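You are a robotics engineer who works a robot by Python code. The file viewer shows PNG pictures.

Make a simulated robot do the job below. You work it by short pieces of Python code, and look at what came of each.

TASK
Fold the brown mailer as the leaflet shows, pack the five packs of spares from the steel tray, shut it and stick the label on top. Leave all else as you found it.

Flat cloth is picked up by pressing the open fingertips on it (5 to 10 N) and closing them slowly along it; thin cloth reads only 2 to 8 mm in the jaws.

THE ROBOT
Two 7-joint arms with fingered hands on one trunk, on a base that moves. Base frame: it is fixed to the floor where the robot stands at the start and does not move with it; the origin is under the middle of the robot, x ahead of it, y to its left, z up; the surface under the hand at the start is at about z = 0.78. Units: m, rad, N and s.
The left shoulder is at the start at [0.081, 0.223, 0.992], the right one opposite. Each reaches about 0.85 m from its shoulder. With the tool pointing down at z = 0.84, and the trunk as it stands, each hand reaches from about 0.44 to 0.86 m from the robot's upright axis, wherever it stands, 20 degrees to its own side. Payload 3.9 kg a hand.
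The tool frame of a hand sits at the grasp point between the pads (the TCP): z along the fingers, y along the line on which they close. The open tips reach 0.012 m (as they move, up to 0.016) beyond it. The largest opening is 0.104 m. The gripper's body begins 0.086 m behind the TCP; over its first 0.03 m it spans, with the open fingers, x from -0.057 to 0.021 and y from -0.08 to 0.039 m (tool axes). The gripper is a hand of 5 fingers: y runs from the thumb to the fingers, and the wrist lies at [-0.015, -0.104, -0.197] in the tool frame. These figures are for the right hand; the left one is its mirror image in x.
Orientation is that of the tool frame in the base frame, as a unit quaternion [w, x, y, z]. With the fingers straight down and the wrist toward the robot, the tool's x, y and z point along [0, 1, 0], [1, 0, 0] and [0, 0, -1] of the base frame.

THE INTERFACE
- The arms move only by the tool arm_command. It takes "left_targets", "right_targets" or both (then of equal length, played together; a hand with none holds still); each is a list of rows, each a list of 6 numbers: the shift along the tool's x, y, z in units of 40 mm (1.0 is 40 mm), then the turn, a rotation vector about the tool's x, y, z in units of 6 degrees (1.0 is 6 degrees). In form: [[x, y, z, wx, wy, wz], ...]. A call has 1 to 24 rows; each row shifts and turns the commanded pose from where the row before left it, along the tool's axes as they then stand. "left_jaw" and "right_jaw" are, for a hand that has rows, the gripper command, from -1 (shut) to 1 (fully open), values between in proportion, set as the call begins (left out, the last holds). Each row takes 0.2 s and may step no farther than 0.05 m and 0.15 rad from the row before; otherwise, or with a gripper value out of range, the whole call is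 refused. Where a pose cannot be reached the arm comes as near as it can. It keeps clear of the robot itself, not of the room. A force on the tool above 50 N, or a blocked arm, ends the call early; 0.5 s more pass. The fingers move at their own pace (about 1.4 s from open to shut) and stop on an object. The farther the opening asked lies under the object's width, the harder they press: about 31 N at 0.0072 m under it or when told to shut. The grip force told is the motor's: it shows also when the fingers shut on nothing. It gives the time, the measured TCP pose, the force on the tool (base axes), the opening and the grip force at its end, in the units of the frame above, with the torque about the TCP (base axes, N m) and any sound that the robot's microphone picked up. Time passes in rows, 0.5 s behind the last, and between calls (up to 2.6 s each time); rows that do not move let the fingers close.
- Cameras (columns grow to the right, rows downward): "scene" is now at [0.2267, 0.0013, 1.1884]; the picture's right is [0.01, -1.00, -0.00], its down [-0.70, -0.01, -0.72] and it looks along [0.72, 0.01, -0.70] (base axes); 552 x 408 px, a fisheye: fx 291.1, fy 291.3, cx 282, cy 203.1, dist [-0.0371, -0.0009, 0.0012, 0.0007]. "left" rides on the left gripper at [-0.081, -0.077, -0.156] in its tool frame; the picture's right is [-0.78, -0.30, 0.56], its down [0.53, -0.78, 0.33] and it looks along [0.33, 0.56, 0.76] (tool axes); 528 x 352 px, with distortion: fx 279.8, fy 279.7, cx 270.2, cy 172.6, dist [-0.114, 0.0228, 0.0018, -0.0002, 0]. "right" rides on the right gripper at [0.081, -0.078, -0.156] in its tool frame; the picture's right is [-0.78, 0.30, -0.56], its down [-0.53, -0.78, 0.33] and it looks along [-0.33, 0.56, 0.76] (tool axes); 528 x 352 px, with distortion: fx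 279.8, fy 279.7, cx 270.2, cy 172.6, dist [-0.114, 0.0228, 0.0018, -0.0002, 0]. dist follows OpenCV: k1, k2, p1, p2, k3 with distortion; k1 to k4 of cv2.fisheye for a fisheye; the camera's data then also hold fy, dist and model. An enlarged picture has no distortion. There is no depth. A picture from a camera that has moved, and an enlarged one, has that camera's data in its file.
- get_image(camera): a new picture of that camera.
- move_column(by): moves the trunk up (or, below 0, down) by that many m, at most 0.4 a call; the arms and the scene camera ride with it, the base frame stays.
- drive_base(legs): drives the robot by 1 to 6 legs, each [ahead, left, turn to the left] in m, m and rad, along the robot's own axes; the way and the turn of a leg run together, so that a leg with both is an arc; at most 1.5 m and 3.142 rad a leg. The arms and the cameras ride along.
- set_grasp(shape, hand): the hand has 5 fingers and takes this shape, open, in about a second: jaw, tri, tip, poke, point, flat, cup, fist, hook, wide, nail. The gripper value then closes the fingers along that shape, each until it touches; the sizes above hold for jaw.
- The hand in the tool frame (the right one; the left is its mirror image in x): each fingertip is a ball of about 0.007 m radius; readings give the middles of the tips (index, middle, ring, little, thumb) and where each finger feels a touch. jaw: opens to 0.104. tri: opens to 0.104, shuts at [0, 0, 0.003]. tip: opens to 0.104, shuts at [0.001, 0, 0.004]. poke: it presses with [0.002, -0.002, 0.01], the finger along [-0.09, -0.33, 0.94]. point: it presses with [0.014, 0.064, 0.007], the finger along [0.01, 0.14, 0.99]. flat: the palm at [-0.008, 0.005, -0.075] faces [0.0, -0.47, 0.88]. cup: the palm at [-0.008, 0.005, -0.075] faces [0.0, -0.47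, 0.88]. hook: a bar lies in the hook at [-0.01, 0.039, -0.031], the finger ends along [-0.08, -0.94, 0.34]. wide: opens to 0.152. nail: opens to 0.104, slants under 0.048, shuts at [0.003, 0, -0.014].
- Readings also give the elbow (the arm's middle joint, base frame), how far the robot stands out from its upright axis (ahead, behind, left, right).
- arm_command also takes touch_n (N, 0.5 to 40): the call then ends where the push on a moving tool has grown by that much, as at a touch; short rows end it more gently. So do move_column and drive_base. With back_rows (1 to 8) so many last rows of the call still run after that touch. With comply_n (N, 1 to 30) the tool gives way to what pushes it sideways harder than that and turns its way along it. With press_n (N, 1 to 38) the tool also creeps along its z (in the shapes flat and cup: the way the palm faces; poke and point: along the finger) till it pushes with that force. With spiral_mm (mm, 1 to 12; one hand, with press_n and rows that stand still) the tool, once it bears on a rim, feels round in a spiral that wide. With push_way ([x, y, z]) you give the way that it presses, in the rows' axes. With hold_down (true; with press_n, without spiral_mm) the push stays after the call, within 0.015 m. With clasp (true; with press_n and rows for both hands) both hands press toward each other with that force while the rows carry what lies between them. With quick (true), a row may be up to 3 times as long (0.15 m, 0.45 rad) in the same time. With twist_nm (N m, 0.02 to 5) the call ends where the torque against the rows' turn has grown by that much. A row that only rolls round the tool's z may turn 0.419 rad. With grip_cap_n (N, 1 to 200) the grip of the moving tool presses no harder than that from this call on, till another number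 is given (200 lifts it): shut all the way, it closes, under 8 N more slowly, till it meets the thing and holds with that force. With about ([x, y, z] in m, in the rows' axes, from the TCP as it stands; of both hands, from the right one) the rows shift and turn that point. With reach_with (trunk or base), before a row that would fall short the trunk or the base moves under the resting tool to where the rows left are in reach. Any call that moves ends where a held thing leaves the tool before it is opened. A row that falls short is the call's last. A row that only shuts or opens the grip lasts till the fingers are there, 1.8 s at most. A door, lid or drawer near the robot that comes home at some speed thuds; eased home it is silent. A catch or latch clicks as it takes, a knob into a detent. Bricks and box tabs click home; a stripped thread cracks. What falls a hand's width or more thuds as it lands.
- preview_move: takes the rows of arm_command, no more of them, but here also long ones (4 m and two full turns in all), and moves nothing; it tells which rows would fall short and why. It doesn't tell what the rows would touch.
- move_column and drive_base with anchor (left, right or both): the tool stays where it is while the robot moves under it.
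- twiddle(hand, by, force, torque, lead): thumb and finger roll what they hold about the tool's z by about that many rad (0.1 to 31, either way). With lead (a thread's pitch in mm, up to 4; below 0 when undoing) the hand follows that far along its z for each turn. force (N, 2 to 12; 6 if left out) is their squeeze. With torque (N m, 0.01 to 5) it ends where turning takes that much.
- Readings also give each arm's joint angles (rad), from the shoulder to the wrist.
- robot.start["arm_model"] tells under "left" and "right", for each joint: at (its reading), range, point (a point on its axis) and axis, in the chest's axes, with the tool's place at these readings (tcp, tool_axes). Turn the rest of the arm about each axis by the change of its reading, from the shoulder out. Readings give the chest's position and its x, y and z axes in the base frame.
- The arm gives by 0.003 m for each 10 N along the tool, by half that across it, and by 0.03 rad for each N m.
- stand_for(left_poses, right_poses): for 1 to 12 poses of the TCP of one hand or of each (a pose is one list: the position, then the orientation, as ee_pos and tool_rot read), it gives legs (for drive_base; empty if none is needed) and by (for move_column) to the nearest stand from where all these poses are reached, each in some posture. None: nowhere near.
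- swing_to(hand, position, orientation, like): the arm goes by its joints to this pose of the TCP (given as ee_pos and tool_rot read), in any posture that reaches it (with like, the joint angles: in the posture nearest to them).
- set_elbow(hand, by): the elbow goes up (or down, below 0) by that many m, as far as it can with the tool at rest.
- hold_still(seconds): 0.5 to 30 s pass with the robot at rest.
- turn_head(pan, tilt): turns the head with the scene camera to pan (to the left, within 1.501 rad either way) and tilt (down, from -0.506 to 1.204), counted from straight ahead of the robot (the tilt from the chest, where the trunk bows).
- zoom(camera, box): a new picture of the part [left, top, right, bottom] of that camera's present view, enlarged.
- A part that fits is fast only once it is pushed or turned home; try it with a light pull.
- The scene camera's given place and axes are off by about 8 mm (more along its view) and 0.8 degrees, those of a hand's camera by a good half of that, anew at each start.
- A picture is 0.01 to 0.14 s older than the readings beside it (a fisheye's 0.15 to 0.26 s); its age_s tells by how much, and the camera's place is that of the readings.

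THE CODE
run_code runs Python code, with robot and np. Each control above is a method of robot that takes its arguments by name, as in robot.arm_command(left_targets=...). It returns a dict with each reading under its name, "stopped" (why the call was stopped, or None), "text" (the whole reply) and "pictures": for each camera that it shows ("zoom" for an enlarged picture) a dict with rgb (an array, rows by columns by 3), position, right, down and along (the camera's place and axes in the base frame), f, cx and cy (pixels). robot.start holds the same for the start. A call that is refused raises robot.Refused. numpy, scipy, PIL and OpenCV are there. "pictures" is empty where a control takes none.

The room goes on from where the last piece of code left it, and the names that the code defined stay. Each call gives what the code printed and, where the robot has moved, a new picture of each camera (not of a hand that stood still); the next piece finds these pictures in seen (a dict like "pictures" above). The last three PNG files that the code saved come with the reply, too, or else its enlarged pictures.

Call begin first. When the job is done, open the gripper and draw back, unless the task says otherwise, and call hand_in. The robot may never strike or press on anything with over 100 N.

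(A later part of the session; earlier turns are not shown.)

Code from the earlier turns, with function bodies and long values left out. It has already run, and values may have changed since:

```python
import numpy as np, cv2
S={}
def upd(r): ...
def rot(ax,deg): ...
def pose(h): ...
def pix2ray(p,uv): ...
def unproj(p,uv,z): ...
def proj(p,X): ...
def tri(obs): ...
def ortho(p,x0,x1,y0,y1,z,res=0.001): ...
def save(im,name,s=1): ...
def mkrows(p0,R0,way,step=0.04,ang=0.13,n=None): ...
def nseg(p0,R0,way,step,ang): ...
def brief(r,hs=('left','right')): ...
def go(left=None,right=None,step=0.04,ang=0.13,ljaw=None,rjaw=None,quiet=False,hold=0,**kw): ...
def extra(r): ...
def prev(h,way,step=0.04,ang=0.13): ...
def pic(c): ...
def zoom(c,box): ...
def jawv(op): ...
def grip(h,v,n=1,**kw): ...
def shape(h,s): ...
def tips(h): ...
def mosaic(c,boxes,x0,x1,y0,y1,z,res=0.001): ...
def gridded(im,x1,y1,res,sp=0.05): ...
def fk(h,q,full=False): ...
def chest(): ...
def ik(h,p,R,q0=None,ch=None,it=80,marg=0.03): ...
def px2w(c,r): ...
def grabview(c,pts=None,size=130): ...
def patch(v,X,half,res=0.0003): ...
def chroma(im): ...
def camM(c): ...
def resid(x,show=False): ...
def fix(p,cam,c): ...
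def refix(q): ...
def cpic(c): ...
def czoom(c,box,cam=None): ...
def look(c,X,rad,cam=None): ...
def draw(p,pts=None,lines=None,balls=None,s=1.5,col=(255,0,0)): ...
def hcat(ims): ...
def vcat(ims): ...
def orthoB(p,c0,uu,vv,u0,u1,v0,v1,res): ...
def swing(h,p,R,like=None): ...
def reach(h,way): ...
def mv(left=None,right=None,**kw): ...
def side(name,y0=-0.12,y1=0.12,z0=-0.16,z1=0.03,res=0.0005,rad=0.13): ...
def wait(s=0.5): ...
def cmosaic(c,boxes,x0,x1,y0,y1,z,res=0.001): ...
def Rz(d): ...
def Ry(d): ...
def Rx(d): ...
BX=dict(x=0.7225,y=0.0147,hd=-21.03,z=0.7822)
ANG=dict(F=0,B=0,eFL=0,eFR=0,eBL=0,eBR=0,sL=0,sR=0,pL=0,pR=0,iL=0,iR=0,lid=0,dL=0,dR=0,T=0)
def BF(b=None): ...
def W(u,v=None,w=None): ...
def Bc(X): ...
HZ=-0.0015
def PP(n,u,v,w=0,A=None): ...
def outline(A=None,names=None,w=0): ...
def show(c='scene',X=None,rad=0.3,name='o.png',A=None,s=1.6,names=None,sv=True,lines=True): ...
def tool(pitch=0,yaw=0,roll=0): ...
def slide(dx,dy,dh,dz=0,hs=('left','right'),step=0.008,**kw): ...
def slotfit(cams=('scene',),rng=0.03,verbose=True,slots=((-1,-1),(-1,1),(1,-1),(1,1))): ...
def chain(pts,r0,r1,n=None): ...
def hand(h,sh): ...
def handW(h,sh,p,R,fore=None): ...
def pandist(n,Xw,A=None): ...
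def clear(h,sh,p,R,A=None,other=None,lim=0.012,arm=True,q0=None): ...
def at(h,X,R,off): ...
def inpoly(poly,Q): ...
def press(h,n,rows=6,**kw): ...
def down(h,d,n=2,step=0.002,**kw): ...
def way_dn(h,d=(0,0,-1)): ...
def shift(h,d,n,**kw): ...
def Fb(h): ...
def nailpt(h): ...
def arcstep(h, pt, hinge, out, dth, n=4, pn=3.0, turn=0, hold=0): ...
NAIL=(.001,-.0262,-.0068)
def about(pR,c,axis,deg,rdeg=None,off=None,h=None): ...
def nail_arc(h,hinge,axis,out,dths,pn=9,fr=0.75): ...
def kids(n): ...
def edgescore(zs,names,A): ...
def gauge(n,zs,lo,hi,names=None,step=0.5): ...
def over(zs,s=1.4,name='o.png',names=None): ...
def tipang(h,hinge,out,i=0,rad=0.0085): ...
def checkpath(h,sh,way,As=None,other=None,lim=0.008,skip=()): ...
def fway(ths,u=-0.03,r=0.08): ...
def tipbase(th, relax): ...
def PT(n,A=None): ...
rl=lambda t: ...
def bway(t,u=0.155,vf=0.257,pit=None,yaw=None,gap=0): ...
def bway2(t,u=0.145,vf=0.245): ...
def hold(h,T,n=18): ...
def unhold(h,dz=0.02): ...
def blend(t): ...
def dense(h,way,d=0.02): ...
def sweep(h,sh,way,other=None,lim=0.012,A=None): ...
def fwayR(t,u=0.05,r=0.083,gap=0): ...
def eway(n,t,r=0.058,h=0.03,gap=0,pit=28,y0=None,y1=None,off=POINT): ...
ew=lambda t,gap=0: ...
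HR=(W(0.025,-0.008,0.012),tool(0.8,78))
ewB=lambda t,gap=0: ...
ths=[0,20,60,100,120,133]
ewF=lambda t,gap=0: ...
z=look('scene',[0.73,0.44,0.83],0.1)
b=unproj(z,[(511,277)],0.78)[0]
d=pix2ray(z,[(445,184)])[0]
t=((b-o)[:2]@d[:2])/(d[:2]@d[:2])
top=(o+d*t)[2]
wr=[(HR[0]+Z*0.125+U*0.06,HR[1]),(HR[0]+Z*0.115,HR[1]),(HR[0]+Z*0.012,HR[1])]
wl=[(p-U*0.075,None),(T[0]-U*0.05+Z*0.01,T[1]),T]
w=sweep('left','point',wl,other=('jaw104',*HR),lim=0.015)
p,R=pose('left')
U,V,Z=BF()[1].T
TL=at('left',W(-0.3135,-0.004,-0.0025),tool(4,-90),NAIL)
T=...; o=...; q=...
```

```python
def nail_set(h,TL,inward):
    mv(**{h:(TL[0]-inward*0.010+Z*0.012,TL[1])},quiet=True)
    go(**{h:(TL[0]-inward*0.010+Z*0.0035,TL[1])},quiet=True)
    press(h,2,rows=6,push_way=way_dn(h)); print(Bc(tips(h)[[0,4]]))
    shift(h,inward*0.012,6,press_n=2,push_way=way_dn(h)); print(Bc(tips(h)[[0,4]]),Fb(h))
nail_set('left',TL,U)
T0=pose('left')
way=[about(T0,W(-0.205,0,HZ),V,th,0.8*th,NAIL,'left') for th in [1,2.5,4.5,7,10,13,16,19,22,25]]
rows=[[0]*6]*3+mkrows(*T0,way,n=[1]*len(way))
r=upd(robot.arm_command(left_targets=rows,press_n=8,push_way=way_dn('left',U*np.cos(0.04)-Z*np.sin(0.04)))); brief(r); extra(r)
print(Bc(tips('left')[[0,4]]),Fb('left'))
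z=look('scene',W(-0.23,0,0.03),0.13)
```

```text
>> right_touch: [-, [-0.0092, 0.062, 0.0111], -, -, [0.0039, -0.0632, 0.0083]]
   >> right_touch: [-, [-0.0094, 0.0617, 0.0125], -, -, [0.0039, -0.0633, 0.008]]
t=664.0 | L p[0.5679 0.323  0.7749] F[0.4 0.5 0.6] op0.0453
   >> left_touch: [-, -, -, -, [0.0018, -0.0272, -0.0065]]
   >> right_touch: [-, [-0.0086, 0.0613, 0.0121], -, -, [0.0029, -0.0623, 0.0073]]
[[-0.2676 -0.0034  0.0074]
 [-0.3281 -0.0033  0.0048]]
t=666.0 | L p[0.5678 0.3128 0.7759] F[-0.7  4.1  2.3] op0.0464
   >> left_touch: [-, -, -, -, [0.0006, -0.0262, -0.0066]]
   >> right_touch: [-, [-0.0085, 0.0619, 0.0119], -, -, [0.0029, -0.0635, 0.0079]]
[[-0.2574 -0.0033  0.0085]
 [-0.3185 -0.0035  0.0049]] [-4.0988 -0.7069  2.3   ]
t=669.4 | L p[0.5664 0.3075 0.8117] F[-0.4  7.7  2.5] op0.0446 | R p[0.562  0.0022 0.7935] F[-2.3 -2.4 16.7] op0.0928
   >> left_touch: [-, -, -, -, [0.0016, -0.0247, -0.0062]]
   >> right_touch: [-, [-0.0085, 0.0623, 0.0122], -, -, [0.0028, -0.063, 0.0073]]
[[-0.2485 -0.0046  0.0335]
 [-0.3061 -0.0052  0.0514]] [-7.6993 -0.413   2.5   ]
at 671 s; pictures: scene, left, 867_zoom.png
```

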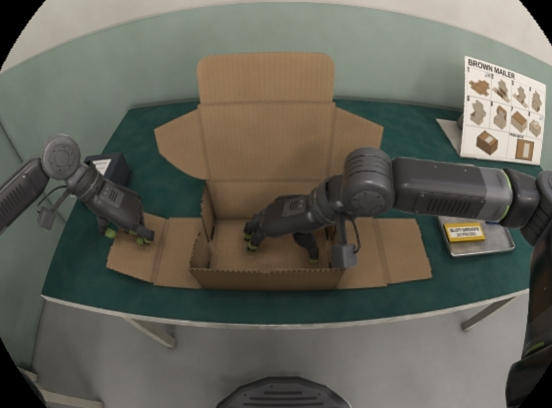

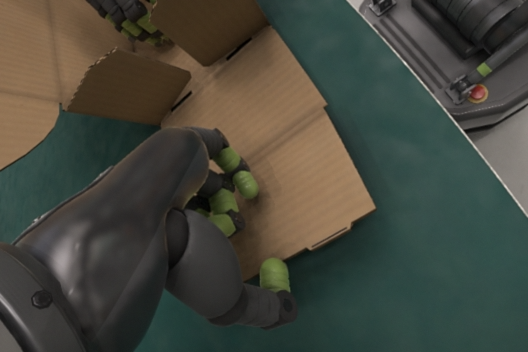

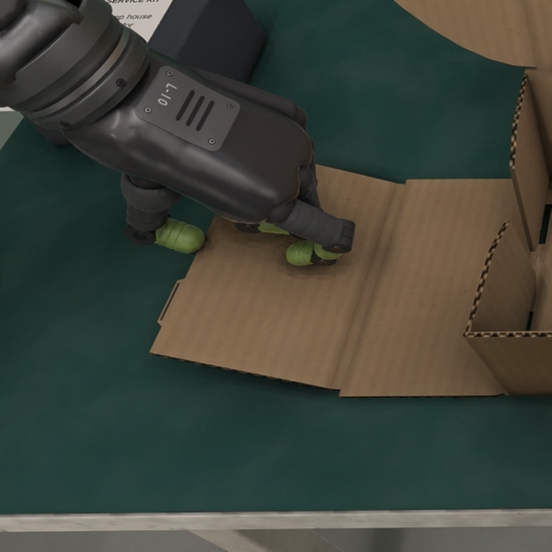

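```python
for k in range(2):
    f=nail_arc('left',W(-0.217,0,HZ),V,-U,[3,6,9,12,15,18,21,23],pn=8,fr=0.6)
    if f<3: break
z=look('scene',W(-0.21,0,0.05),0.13); z=look('left',W(-0.2,-0.03,0.02),0.1)
```

```text
th 49.6 t=674.8 rad 7.6 tan -1.3 creep [ 0.0003 -0.0009  0.0015] [None, None, None, None, [0.0017, -0.0264, -0.0053]]
th 73.6 t=677.0 rad 3.2 tan -1.4 creep [-0.0002 -0.0026 -0.0001] [None, None, None, None, [0.0015, -0.0254, -0.0063]]
at 679 s; pictures: scene, left, 872_zoom.png, 874_zoom.png
```

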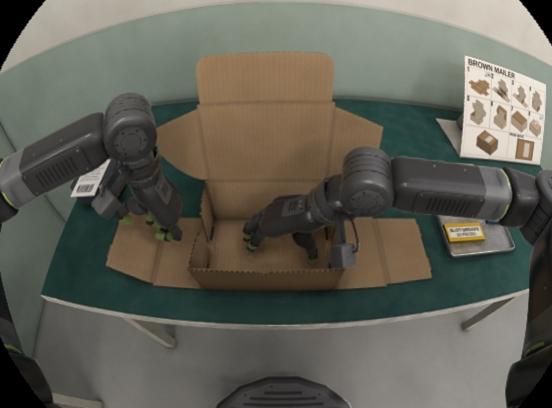

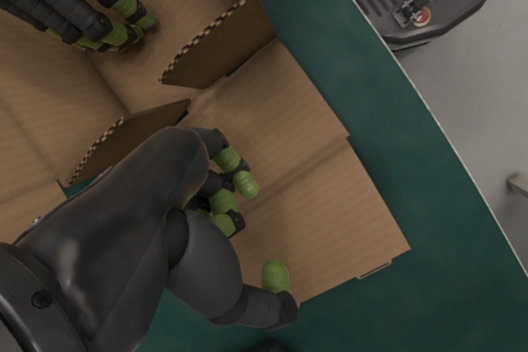

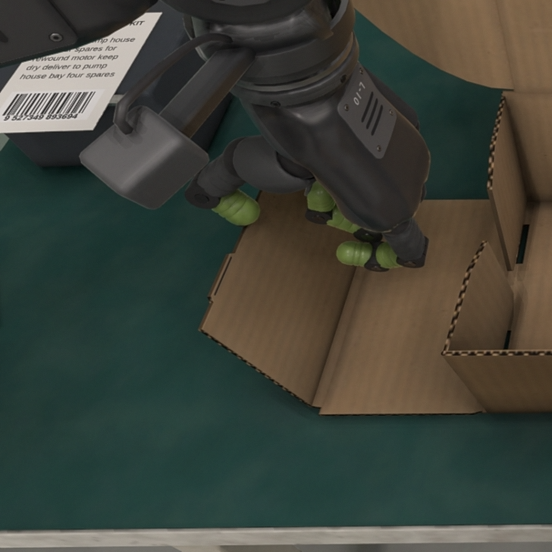

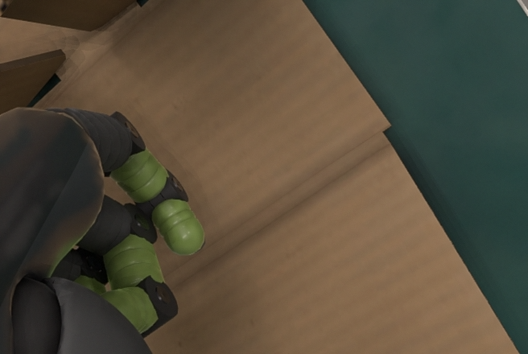

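```python
p,R=pose('left'); mv(left=[(p+Z*0.02-U*0.01,None),(W(-0.34,-0.02,0.11),tool(15,-85))])
shape('left','point'); wait(1.0)
def gauge2(s,zs,lo,hi,step=1.0):
    aa=np.arange(lo,hi+1e-6,step); sc=np.array([edgescore(zs,['i'+s],{'p'+s:a/2,'i'+s:a/2}) for a in aa]); a=aa[sc.argmax()]
    ANG['p'+s]=ANG['i'+s]=a/2; far=np.abs(aa-a)>4; print('gauge2',s,a,'%.1f next %.1f'%(sc.max(),sc[far].max())); return a
slotfit(('scene','right'))
zs=[look('scene',W(-0.23,0,0.03),0.15),look('left',W(-0.24,-0.02,0.02),0.12)]
gauge2('L',zs,0,50); over(zs)
```

```text
t=684.3 | L p[0.5505 0.3666 0.8922] F[ 0.5  0.1 -0.4] op0.0461
   >> right_touch: [-, [-0.0096, 0.0621, 0.0109], -, -, [0.0031, -0.0628, 0.0081]]
t=686.2 | L p[0.5504 0.3665 0.892 ] F[-0.4  0.6 -0.3] op0.0000
   >> right_touch: [-, [-0.0098, 0.0626, 0.0121], -, -, [0.004, -0.0625, 0.0083]]
slotfit n=4  x=0.5692 y=0.0260 hd=0.02  (d -0.0004 -0.0002 0.12) res 0.0007
gauge2 L 33.0 34.5 next 22.2
at 693 s; pictures: scene, left, o.png
```

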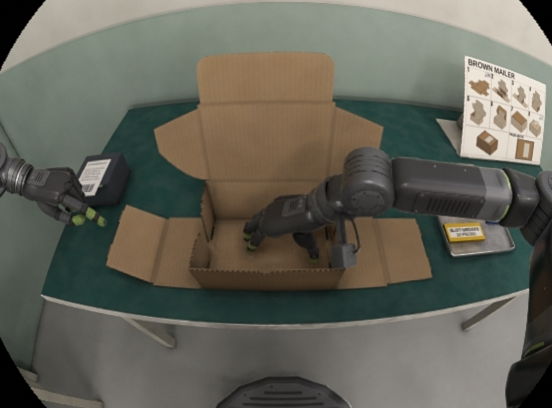

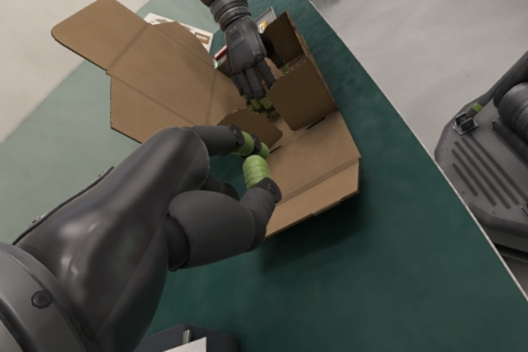

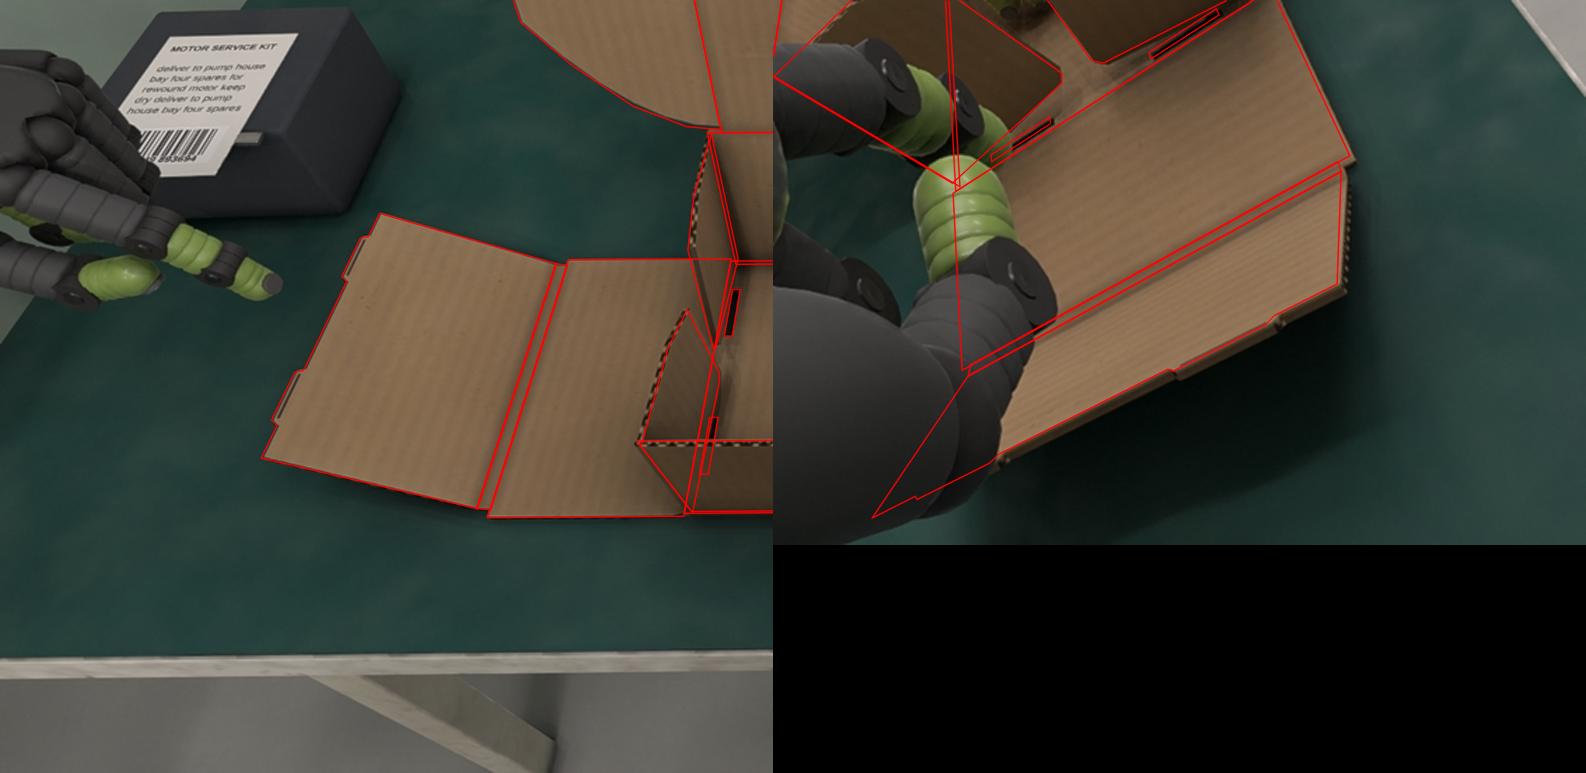

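```python
FLAT=(-.0106,.106,-.0206)
def sway(s,al,d,gap=0,pit=None,phi=33):
    # d: distance of the contact from the side crease, measured along the unfolded blank
    n='L' if s<0 else 'R'; h='left' if s<0 else 'right'; A={'s'+n:al,'p'+n:phi/2,'i'+n:phi/2}
    pn='s'+n if d<=0.0955 else ('p'+n if d<=0.102 else 'i'+n)
    X=PP(pn,s*(0.118+d),0.0,-0.0105-gap,A)
    return at(h,X,tool(np.interp(al,[0,40,90],[13,15,12]) if pit is None else pit,s*90),FLAT),A
SP=[(0,0.138),(5,0.128),(10,0.118),(16,0.108),(24,0.095),(33,0.086),(45,0.08),(57,0.078),(68,0.078),(78,0.078),(86,0.078),(90,0.078)]
way=[sway(-1,a,d) for a,d in SP]
checkpath('left','flat',[w[0] for w in way],[w[1] for w in way],other=('jaw104',*HR),lim=0.012)
T=sway(-1,0,0.143,gap=0.003)[0]; print(Bc(T[0]+T[1]@(np.array(FLAT)*[-1,1,1])))
wl=[(T[0]-U*0.075+Z*0.07,T[1]),(T[0]-U*0.075+Z*0.008,T[1]),T]
w=sweep('left','flat',wl,lim=0.02); print(reach('left',wl+[w[0] for w in way]))
```

```text
0 {'sL': 0, 'pL': 16.5, 'iL': 16.5} {'iL:f1': 0.2, 'iL:f2': 4.6, 'iL:f0': 9.7, 'iL:f3': 9.6, 'table:f1': 8.8, 'table:f2': 9.7, 'table:f0': 4.7} [ 1.46  1.34 -1.57  1.44  2.45 -1.3  -1.73]
1 {'sL': 5, 'pL': 16.5, 'iL': 16.5} {'iL:f1': 0.2, 'iL:f2': 5.4, 'iL:f0': 11.8, 'table:f0': 10.3} [ 1.47  1.34 -1.57  1.48  2.45 -1.28 -1.7 ]
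2 {'sL': 10, 'pL': 16.5, 'iL': 16.5} {'pL:f1': 11.3, 'iL:f1': 0.3, 'iL:f2': 6.1} [ 1.48  1.34 -1.57  1.51  2.44 -1.27 -1.68]
3 {'sL': 16, 'pL': 16.5, 'iL': 16.5} {'sL:f1': 9.4, 'pL:f1': 3.0, 'iL:f1': 0.3, 'iL:f2': 7.0} [ 1.48  1.34 -1.56  1.54  2.44 -1.25 -1.65]
4 {'sL': 24, 'pL': 16.5, 'iL': 16.5} {'sL:f1': 0.2, 'sL:f2': 6.5, 'pL:f1': 0.3, 'pL:f2': 5.4, 'pL:f0': 11.8, 'iL:f1': 1.6, 'iL:f2': 5.6, 'iL:f0': 12.0} [ 1.48  1.33 -1.56  1.58  2.44 -1.21 -1.62]
5 {'sL': 33, 'pL': 16.5, 'iL': 16.5} {'sL:f1': 0.2, 'sL:f2': 4.9, 'sL:f0': 11.3, 'pL:f1': 1.0, 'pL:f2': 5.0, 'pL:f0': 11.3, 'iL:f1': 3.5, 'iL:f2': 7.6} [ 1.5   1.33 -1.56  1.62  2.43 -1.19 -1.58]
6 {'sL': 45, 'pL': 16.5, 'iL': 16.5} {'sL:f1': 0.3, 'sL:f2': 6.6, 'pL:f1': 5.0, 'pL:f2': 9.0, 'iL:f1': 8.3} [ 1.52  1.33 -1.55  1.66  2.42 -1.17 -1.52]
7 {'sL': 57, 'pL': 16.5, 'iL': 16.5} {'sL:f1': 0.4, 'sL:f2': 7.9, 'pL:f1': 8.1} [ 1.54  1.32 -1.54  1.71  2.39 -1.16 -1.45]
8 {'sL': 68, 'pL': 16.5, 'iL': 16.5} {'sL:f1': 0.4, 'sL:f2': 8.9, 'pL:f1': 9.7} [ 1.57  1.31 -1.54  1.74  2.37 -1.15 -1.39]
9 {'sL': 78, 'pL': 16.5, 'iL': 16.5} {'sL:f1': 0.5, 'sL:f2': 9.5, 'pL:f1': 11.1} [ 1.59  1.3  -1.54  1.78  2.34 -1.13 -1.34]
10 {'sL': 86, 'pL': 16.5, 'iL': 16.5} {'sL:f1': 0.6, 'sL:f2': 9.9} [ 1.6   1.29 -1.54  1.8   2.32 -1.12 -1.3 ]
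11 {'sL': 90, 'pL': 16.5, 'iL': 16.5} {'eFL:f1': 11.5, 'sL:f1': 0.6, 'sL:f2': 10.0} [ 1.61  1.28 -1.54  1.81  2.31 -1.11 -1.28]
[-0.2607  0.      0.0126]
sweep left {'table:f1': (9.0, 13), 'table:f2': (9.9, 13), 'table:f0': (4.9, 13), 'iL:f1': (3.2, 13), 'iL:f2': (7.6, 13), 'iL:f0': (12.7, 13), 'iL:f3': (12.6, 13), 'table:f3': (18.6, 13)}
True
at 695 s; pictures: scene
```

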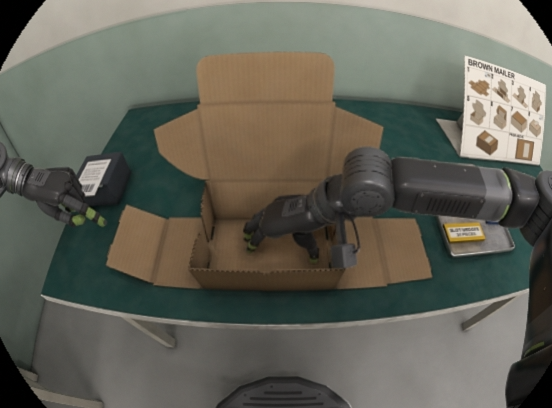

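```python
mv(left=wl[0]); shape('left','flat'); wait(1.2); print(S['left_fingertips'])
mv(left=wl[1],step=0.02); print(Bc(tips('left')))
mv(left=[T]+[w[0] for w in way[:7]],step=0.01,hold=2); print(Fb('left'),Bc(tips('left')[1]))
zs=[look('scene',W(-0.2,0,0.05),0.16),look('left',W(-0.18,-0.03,0.04),0.12)]
gauge('sL',zs,30,55,['sL'],1); gauge2('L',zs,15,60); over(zs)
```

```text
t=698.4 | L p[0.5595 0.4599 0.8193] F[ 0.1 -0.1  0.2] op0.0962
   >> right_touch: [-, [-0.0091, 0.0615, 0.0125], -, -, [0.0037, -0.0643, 0.0082]]
t=699.6 | L p[0.5586 0.4596 0.8203] F[-0.6  0.   0.4] op0.0962
   >> right_touch: [-, [-0.0086, 0.0614, 0.0104], -, -, [0.0026, -0.0633, 0.0076]]
[[-0.0118, 0.0978, -0.0259], [0.0108, 0.1053, -0.0189], [0.0327, 0.0965, -0.0243], [0.0546, 0.075, -0.0357], [-0.0411, 0.0555, -0.0467]]
t=703.1 | L p[0.5589 0.4627 0.7596] F[-0.1 -1.2 -0.3] op0.0000
   >> right_touch: [-, [-0.0096, 0.0617, 0.0116], -, -, [0.003, -0.063, 0.0086]]
[[-0.3474 -0.022   0.0242]
 [-0.3385  0.0006  0.0191]
 [-0.3483  0.0225  0.0223]
 [-0.3718  0.0444  0.0285]
 [-0.3931 -0.0495  0.0353]]
t=708.9 | L p[0.5582 0.3036 0.7907] F[-0.5  9.   9.5] op0.0960
   off left 0.0059 m 2.6 deg
   >> left_touch: [-, [0.0087, 0.1233, -0.0339], -, -, -]
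   >> right_touch: [-, [-0.0085, 0.0664, 0.0113], -, -, [0.0028, -0.0632, 0.0085]]
[-9.0002 -0.497   9.5   ] [-0.1781 -0.0001  0.0741]
gauge sL 55.0 score 12.55 next 8.66 at 44.0
gauge2 L 36.0 15.0 next 5.9
at 711 s; pictures: scene, left, o.png
```

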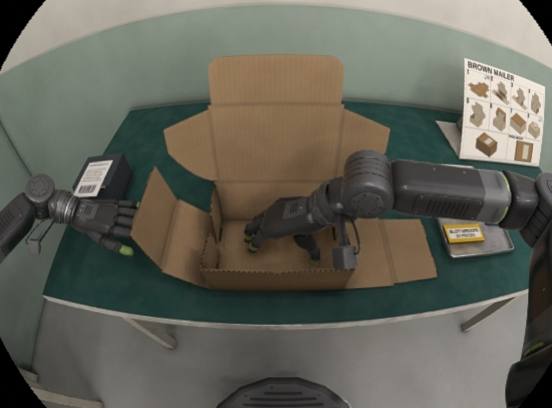

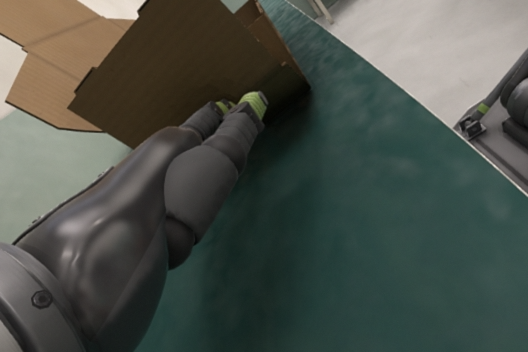

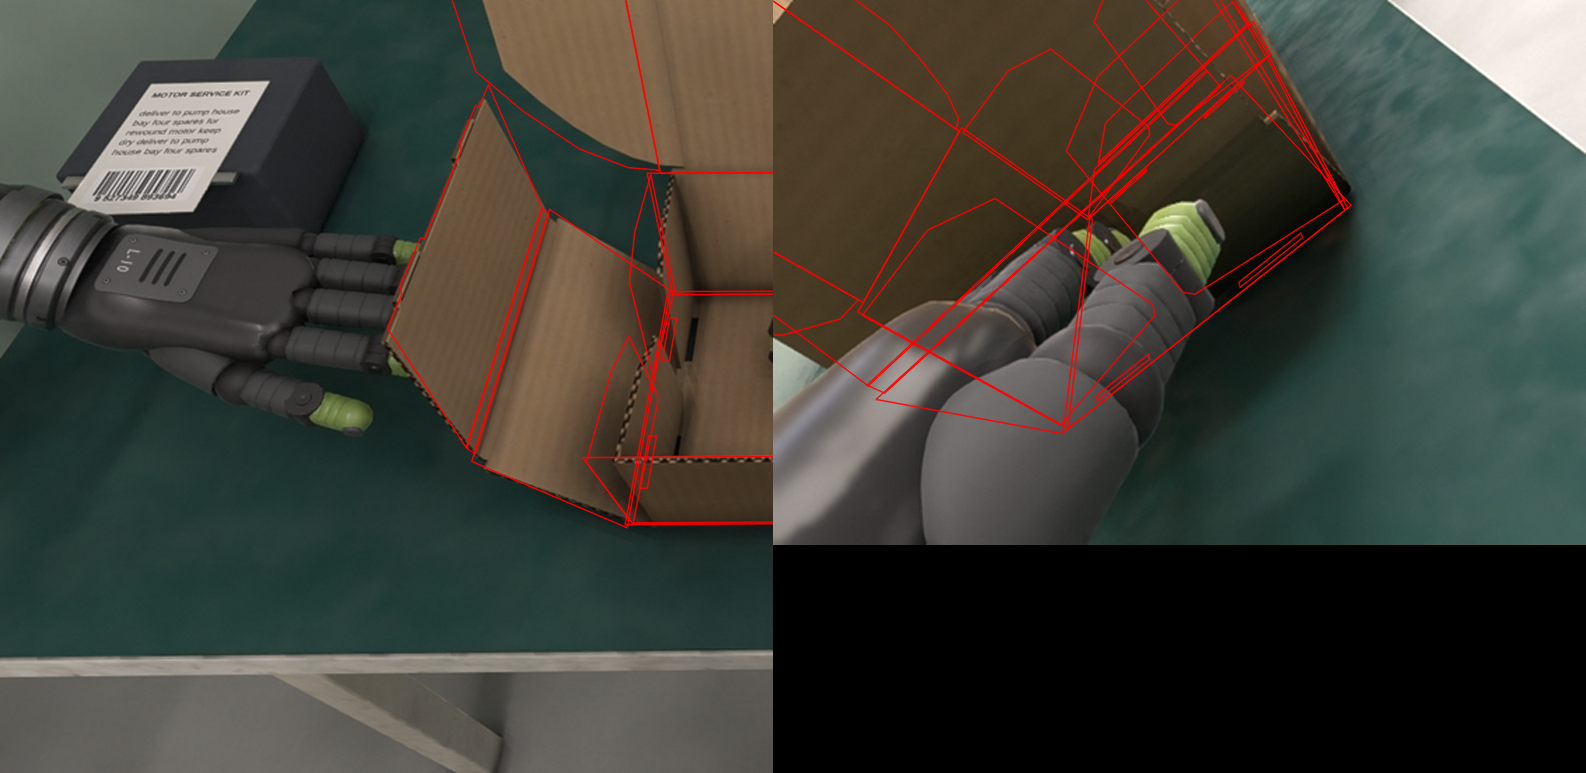

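```python
p,R=pose('left')
go(left=[(p-U*0.008+Z*0.006,None),(p-U*0.03-Z*0.005,None),(p-U*0.06-Z*0.02,None),(p-U*0.10-Z*0.02,None)],step=0.008)
BX['y']-=0.014
slotfit(('scene','right'))
zs=[look('scene',W(-0.17,0,0.05),0.2),look('left',W(-0.18,-0.03,0.04),0.12)]
ANG['pL']=ANG['iL']=17
gauge('sL',zs,5,45,['sL'],1); gauge2('L',zs,15,60); over(zs)
```

```text
t=717.0 | L p[0.5572 0.403  0.7687] F[0.2 0.8 0.1] op0.0960
   off left 0.0024 m 2.7 deg
   >> right_touch: [-, [-0.0087, 0.0617, 0.0125], -, -, [0.0047, -0.0631, 0.0083]]
slotfit n=3  x=0.5698 y=0.0129 hd=-0.05  (d 0.0005 0.0009 -0.07) res 0.0006
gauge sL 27.0 score 24.61 next 16.51 at 17.0
gauge2 L 37.0 21.6 next 16.3
at 722 s; pictures: scene, left, o.png
```

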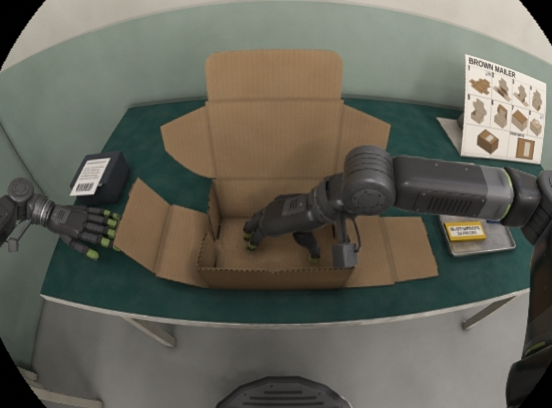

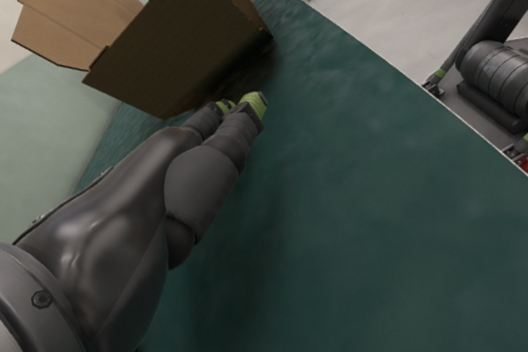

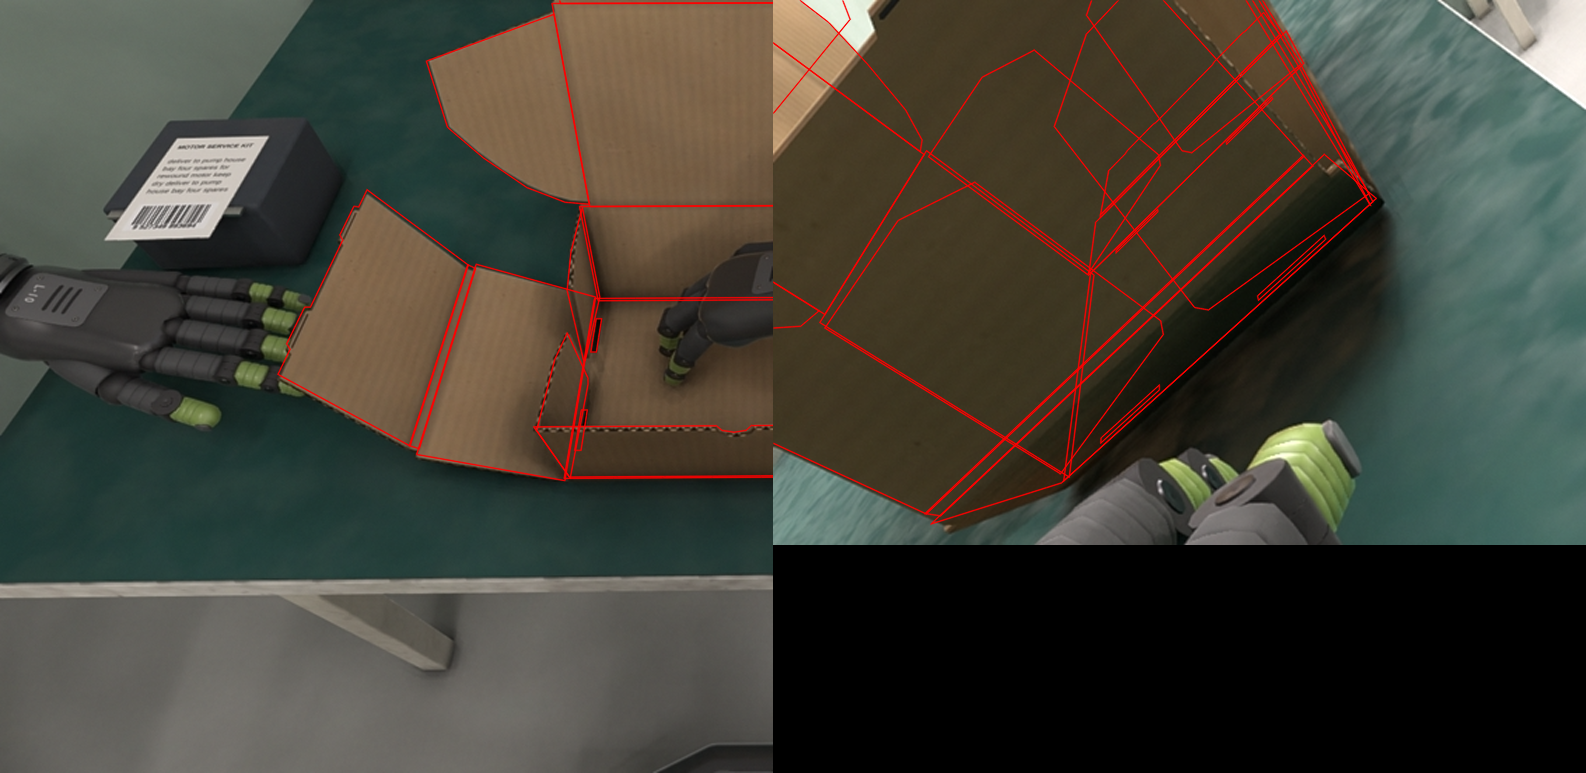

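```python
ANG['sL']=26; U,V,Z=BF()[1].T
HR=(W(0.053,-0.008,0.012),tool(0.8,50))
print(clear('right','jaw104',*HR,lim=0.02))
for phi in (60,90,110,130): print(phi,{k:v for k,v in clear('right','jaw104',*HR,A=dict(sL=90,pL=phi/2,iL=phi/2),lim=0.04,arm=False)[0].items() if k[:2] in('iL','pL')})
MID=(-.011,.059,.004)
def jway(s,u,w,pit=0): return at('left' if s<0 else 'right',W(s*u,0.0,w),tool(pit,s*90),MID)
JP=[(0.135,0.155,15),(0.11,0.160,12),(0.085,0.15,8),(0.065,0.13,4),(0.052,0.105,0),(0.052,0.08,0),(0.056,0.055,0),(0.058,0.04,0)]
As=[]
for u,w,pit in JP:
    d=np.array([0.116-u,w-0.096]); ph=np.degrees(np.arctan2(d[0],d[1])+np.arcsin(0.0085/np.linalg.norm(d))); As.append(dict(sL=90,pL=round(ph/2),iL=round(ph/2)))
checkpath('left','jaw104',[jway(-1,*j) for j in JP],As,other=('jaw104',*HR),lim=0.012)
```

```text
({'base:f2': 5.8, 'base:f1': 1.8, 'base:thumb': 2.2, 'base:f0': 2.8, 'B:f2': 18.7, 'B:f3': 12.1, 'eFR:thumbbase': 13.4, 'eFR:thumb': 7.8, 'sR:thumb': 14.8, 'table:f2': 8.8, 'table:f1': 4.8, 'table:thumb': 5.2, 'table:f0': 5.8}, array([ 1.755 ,  0.7299, -1.7209,  2.1794,  1.0426, -0.9194,  0.756 ]))
60 {}
90 {'iL:f1': 38.5, 'iL:palm': 38.8, 'iL:f0': 34.2}
110 {'iL:f1': 27.9, 'iL:f0': 33.2}
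130 {}
0 {'sL': 90, 'pL': -5, 'iL': -5} {'iL:f1': -6.4, 'iL:f2': -3.0, 'iL:f0': -0.7, 'iL:f3': 2.2} [ 1.82  1.22 -1.46  1.87  2.38 -1.18 -1.01]
1 {'sL': 90, 'pL': 6, 'iL': 6} {'iL:f1': -3.3, 'iL:f2': -1.7, 'iL:f0': -2.0, 'iL:f3': 7.9} [ 1.87  1.15 -1.47  1.9   2.32 -1.16 -0.9 ]
2 {'sL': 90, 'pL': 19, 'iL': 19} {'iL:f1': -2.1, 'iL:f2': 0.7, 'iL:f0': -0.7} [ 1.9   1.08 -1.5   1.92  2.23 -1.14 -0.78]
3 {'sL': 90, 'pL': 32, 'iL': 32} {'iL:f1': -2.8, 'iL:f2': 0.9, 'iL:f0': -1.5} [ 1.91  1.   -1.54  1.95  2.14 -1.12 -0.69]
4 {'sL': 90, 'pL': 45, 'iL': 45} {'iL:f1': -2.1, 'iL:f2': 1.9, 'iL:f0': -1.1} [ 1.92  0.94 -1.58  1.96  2.06 -1.1  -0.62]
5 {'sL': 90, 'pL': 56, 'iL': 56} {'iL:f1': -2.1, 'iL:f2': 1.6, 'iL:f0': -1.6} [ 1.87  0.95 -1.61  1.97  2.02 -1.05 -0.64]
6 {'sL': 90, 'pL': 66, 'iL': 66} {'iL:f1': -1.9, 'iL:f2': 1.0, 'iL:f0': -1.9} [ 1.83  0.96 -1.64  1.98  1.98 -1.01 -0.67]
7 {'sL': 90, 'pL': 70, 'iL': 70} {'iL:f1': -3.4, 'iL:f2': -0.8, 'iL:f0': -3.5, 'iL:f3': 9.9} [ 1.8   0.96 -1.65  1.97  1.96 -0.99 -0.69]
at 722 s; pictures: none, as the robot has not moved
```

```python
HR=(W(0.050,-0.008,0.012),tool(0.8,50))
unhold('right',0.015); sweep('right','jaw104',(HR[0]+Z*0.012,HR[1]),lim=0.008); mv(right=(HR[0]+Z*0.012,HR[1]),step=0.015); hold('right',HR,20)
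slotfit(('scene','right'))
way=[sway(-1,a,0.074,phi=37)[0] for a in (26,34,42,50,58,66,74,82,88)]
T=sway(-1,24,0.076,gap=0.003,phi=37)[0]
wl=[(T[0]-U*0.07,T[1]),T]
w=sweep('left','flat',wl,lim=0.012)
mv(left=wl[0],step=0.015); mv(left=T,step=0.008,touch_n=4); print(Bc(tips('left')[1]))
mv(left=way,step=0.005,touch_n=6,hold=2); print(Fb('left'),Bc(tips('left')[1]))
ANG['sL']=88
zs=[look('scene',W(-0.12,0,0.1),0.2),look('right',W(-0.11,0,0.08),0.14)]
gauge('sL',zs,70,95,['sL'],1); gauge2('L',zs,15,60); over(zs)
```

```text
sweep right {}
t=726.0 | R p[ 0.562  -0.0377  0.8065] F[-0.2 -0.5  0.5] op0.1014
   >> right_touch: [-, [-0.0093, 0.062, 0.0119], -, -, -]
t=730.4 | R p[ 0.562  -0.0355  0.7902] F[-2.9 -1.2 18.8] op0.0984
   >> right_touch: [-, [-0.0085, 0.0604, 0.0109], -, -, [0.001, -0.0608, 0.0075]]
slotfit n=3  x=0.5492 y=0.0223 hd=-10.67  (d -0.0206 0.0094 -10.63) res 0.0018
sweep left {'disp:flange': (-12.7, 2), 'disp:f3': (4.5, 2), 'disp:palm': (-17.0, 2), 'table:f0': (10.4, 2), 'disp:wrist': (4.2, 3), 'sL:f1': (4.8, 6), 'sL:f2': (8.9, 6), 'pL:f1': (5.3, 6), 'pL:f2': (9.2, 6), 'iL:f1': (7.4, 6), 'iL:f2': (10.7, 6)}
t=731.5 | L p[0.5915 0.3784 0.7582] F[-2.1  0.  -0.5] op0.0960
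   off left 0.0030 m 0.6 deg
   >> right_touch: [-, [-0.0087, 0.0614, 0.0125], -, -, [0.0, -0.0599, 0.0069]]
t=733.5 | L p[0.5927 0.3539 0.7574] F[-3.1 -1.3  1.3] op0.0960 STOP:stopped in row 5 (left hand): the force on the tool changed by as much as was asked; the commanded pose now lies on the row's line, as far along as the tool got
   off left 0.0447 m 0.9 deg
   >> right_touch: [-, [-0.0089, 0.0646, 0.0112], -, -, [0.0024, -0.0632, 0.0072]]
[-0.2361 -0.0077  0.0186]
t=742.5 | L p[0.5823 0.2518 0.8131] F[0.9 0.6 0.1] op0.0960
   >> left_touch: [-, [0.0155, 0.119, -0.027], -, -, -]
   >> right_touch: [-, [-0.0089, 0.0617, 0.012], -, -, [0.0037, -0.0653, 0.0072]]
[-0.7563  0.7733  0.1   ] [-0.1296  0.0002  0.0805]
gauge sL 91.0 score 10.45 next 10.40 at 81.0
gauge2 L 36.0 7.6 next 6.4
at 745 s; pictures: scene, right, left, o.png
```

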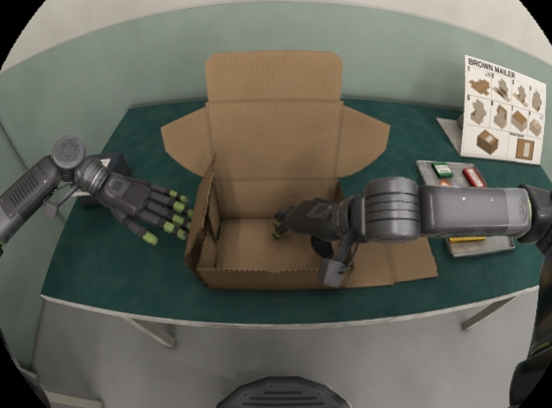

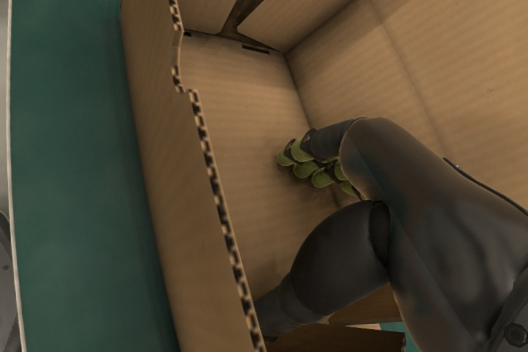

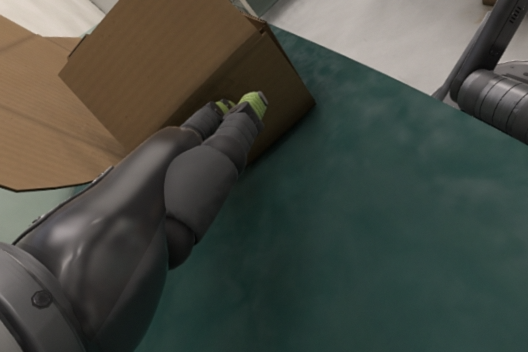

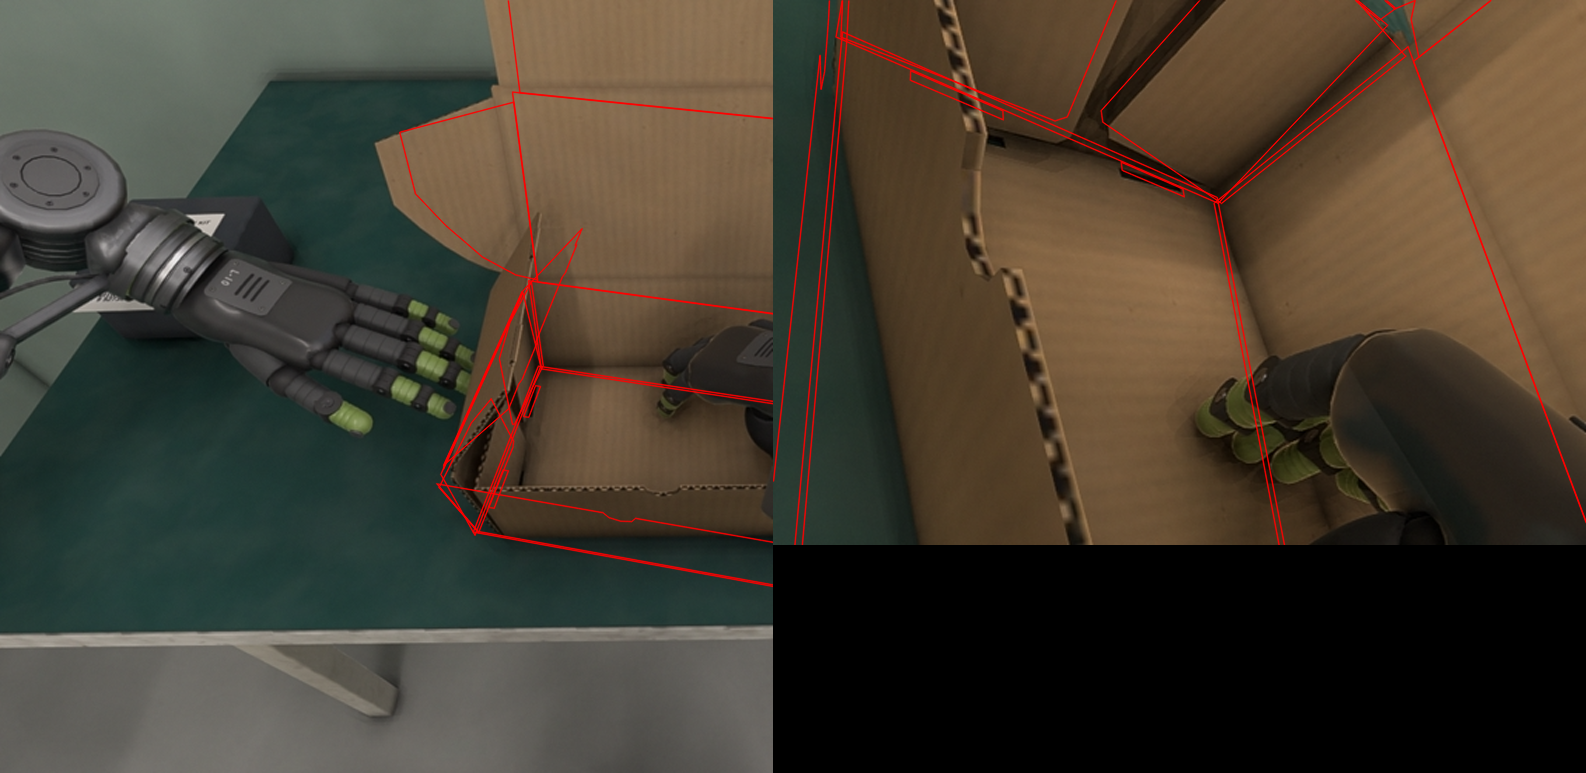

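```python
BX.update(x=0.5698,y=0.0129,hd=-0.05); U,V,Z=BF()[1].T
_slotfit=slotfit
def slotfit(cams=('scene',),maxd=0.008,maxa=2.5,**kw):
    old=dict(BX); ok=_slotfit(cams,**kw)
    if np.hypot(BX['x']-old['x'],BX['y']-old['y'])>maxd or abs(BX['hd']-old['hd'])>maxa:
        print('  slotfit REJECTED'); BX.update(old); return False
    return ok
def safe(h,sh,way,other=None,lim=0.012,A=None,margin=4):
    w=sweep(h,sh,way,other=other,lim=lim,A=A)
    bad={k:v for k,v in w.items() if k=='IK' or (k.split(':')[0] in ('disp','tray','wall','leaf','other') and v[0]<margin) or (k.startswith('table') and v[0]<0)}
    if bad: raise RuntimeError('unsafe %s'%bad)
way=[sway(-1,a,0.076,phi=37)[0] for a in (80,85,89)]
safe('left','flat',way,other=('jaw104',*HR))
mv(left=way,step=0.004,ang=0.04,touch_n=5,hold=2); print(Fb('left'),Bc(tips('left')[1]))
ANG['sL']=88
zs=[look('scene',W(-0.12,0,0.1),0.2),look('right',W(-0.11,0,0.08),0.14)]
gauge('sL',zs,70,95,['sL'],1); gauge2('L',zs,15,60); over(zs)
z=look('scene',[0.73,0.45,0.83],0.12); save(z['rgb'],'d.png',1.3)
```

```text
sweep left {'sL:f1': (3.2, 3)}
t=750.1 | L p[0.5575 0.2407 0.8133] F[-0.5  2.4 -0.1] op0.0960
   >> left_touch: [-, [0.0123, 0.1143, -0.0186], -, -, -]
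   >> right_touch: [-, [-0.0087, 0.0624, 0.0104], -, -, [0.0044, -0.0653, 0.0063]]
[-2.3996 -0.5021 -0.1   ] [-0.1285 -0.0023  0.0713]
gauge sL 89.0 score 19.13 next 8.60 at 84.0
gauge2 L 42.0 10.9 next 10.1
at 754 s; pictures: scene, left, o.png, d.png
```

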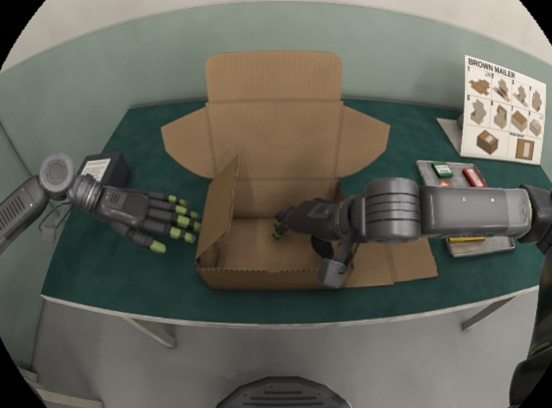

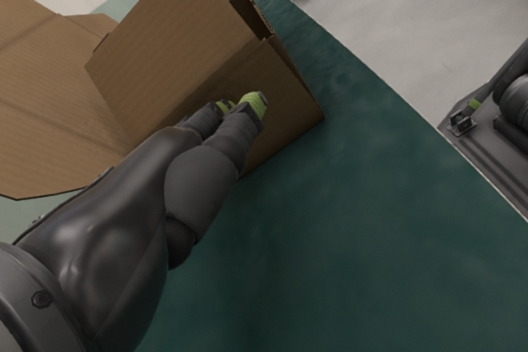

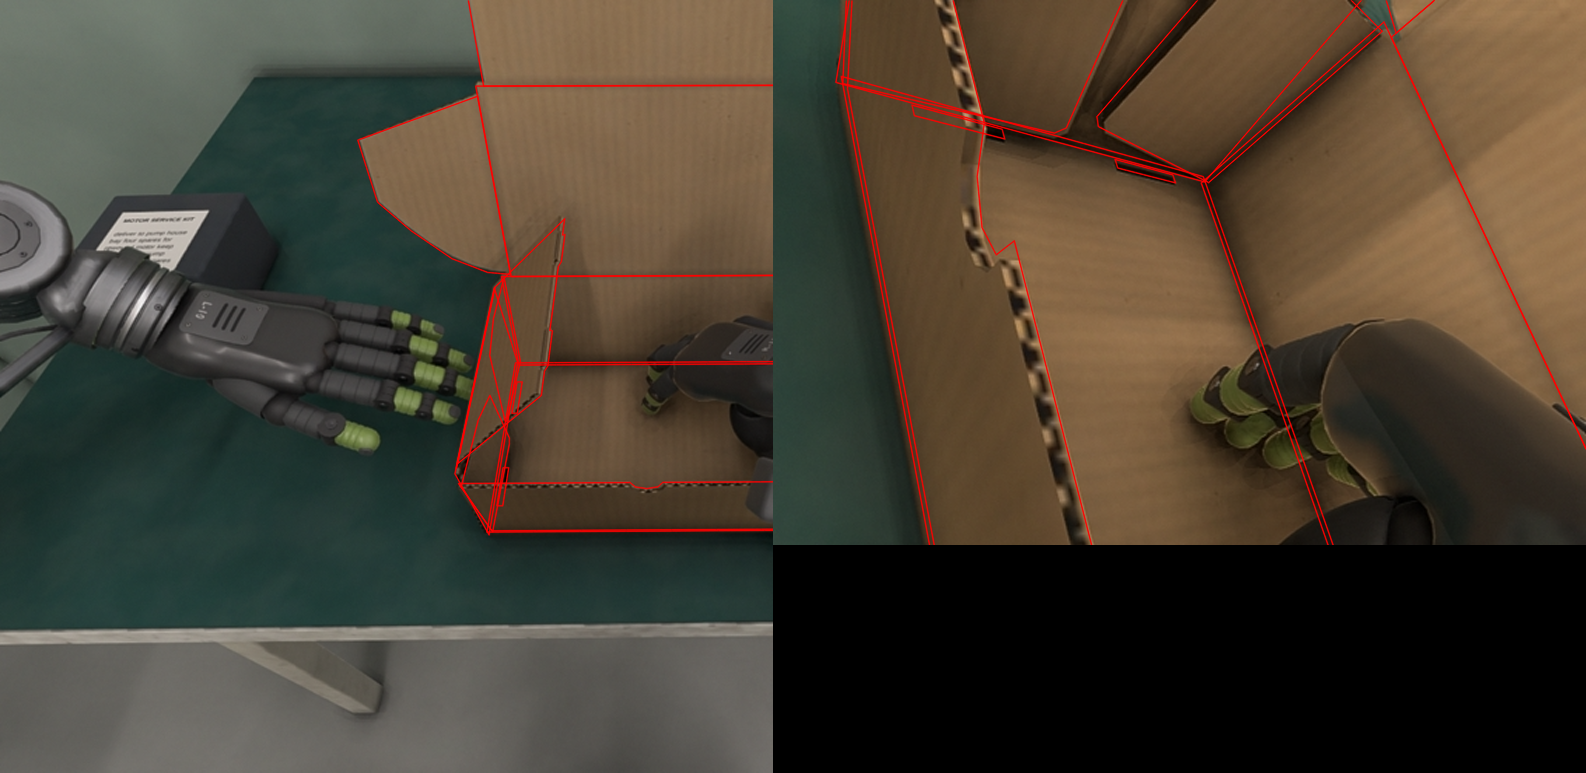

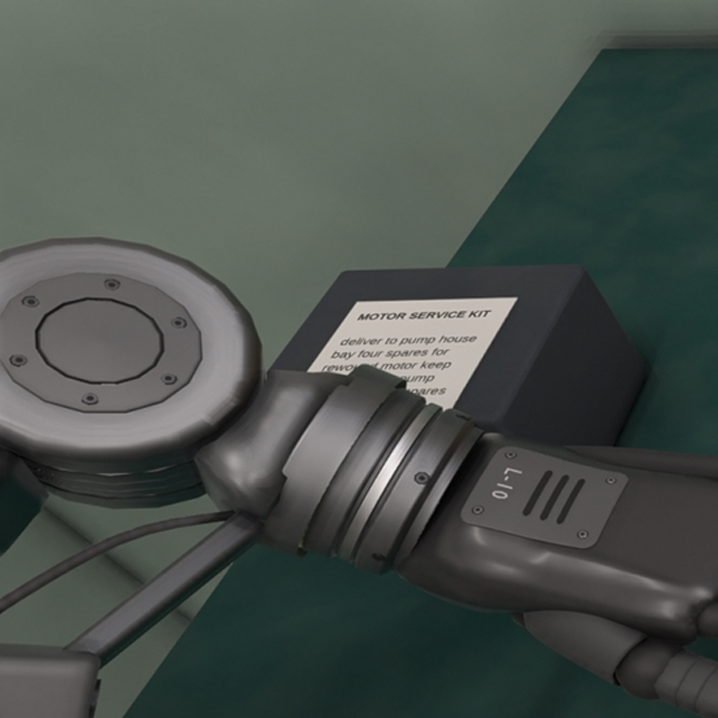

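```python
way=[sway(-1,a,0.076,phi=37)[0] for a in (78,68,58)]
T=way[-1]; way+=[(T[0]-U*0.03+Z*0.03,T[1]),(W(-0.30,-0.03,0.17),tool(15,-85))]
safe('left','flat',way,other=('jaw104',*HR))
mv(left=way[:3],step=0.01); mv(left=way[3:])
shape('left','jaw'); wait(1)
zs=[look('scene',W(-0.14,0,0.1),0.2),look('left',W(-0.15,-0.02,0.1),0.14)]
gauge('sL',zs,45,80,['sL'],1); gauge2('L',zs,15,60); over(zs)
mv(left=(W(-0.27,-0.08,0.24),tool(15,-85)),quiet=True)
im=cmosaic('scene',[None,(50,130,150,230)],0.6,0.95,0.33,0.65,0.85,0.0005); save(gridded(im,0.95,0.65,0.0005),'d.png')
```

```text
sweep left {}
t=758.4 | L p[0.5609 0.2766 0.7979] F[0.4 0.7 0.6] op0.0960
   >> right_touch: [-, [-0.0088, 0.0625, 0.0114], -, -, [0.0041, -0.065, 0.0069]]
t=760.9 | L p[0.5393 0.3116 0.9518] F[0.4 0.5 0.4] op0.0960
   >> right_touch: [-, [-0.0097, 0.0617, 0.0108], -, -, [0.004, -0.0655, 0.0075]]
t=762.1 | L p[0.539  0.3119 0.9522] F[ 0.3 -1.  -0.1] op0.0975
   >> right_touch: [-, [-0.0087, 0.0616, 0.0123], -, -, [0.0041, -0.065, 0.007]]
gauge sL 47.0 score 20.66 next 20.43 at 68.0
gauge2 L 25.0 6.7 next 6.7
   >> right_touch: [-, [-0.0088, 0.0615, 0.011], -, -, [0.0041, -0.0647, 0.0067]]
at 770 s; pictures: scene, left, o.png, d.png
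```

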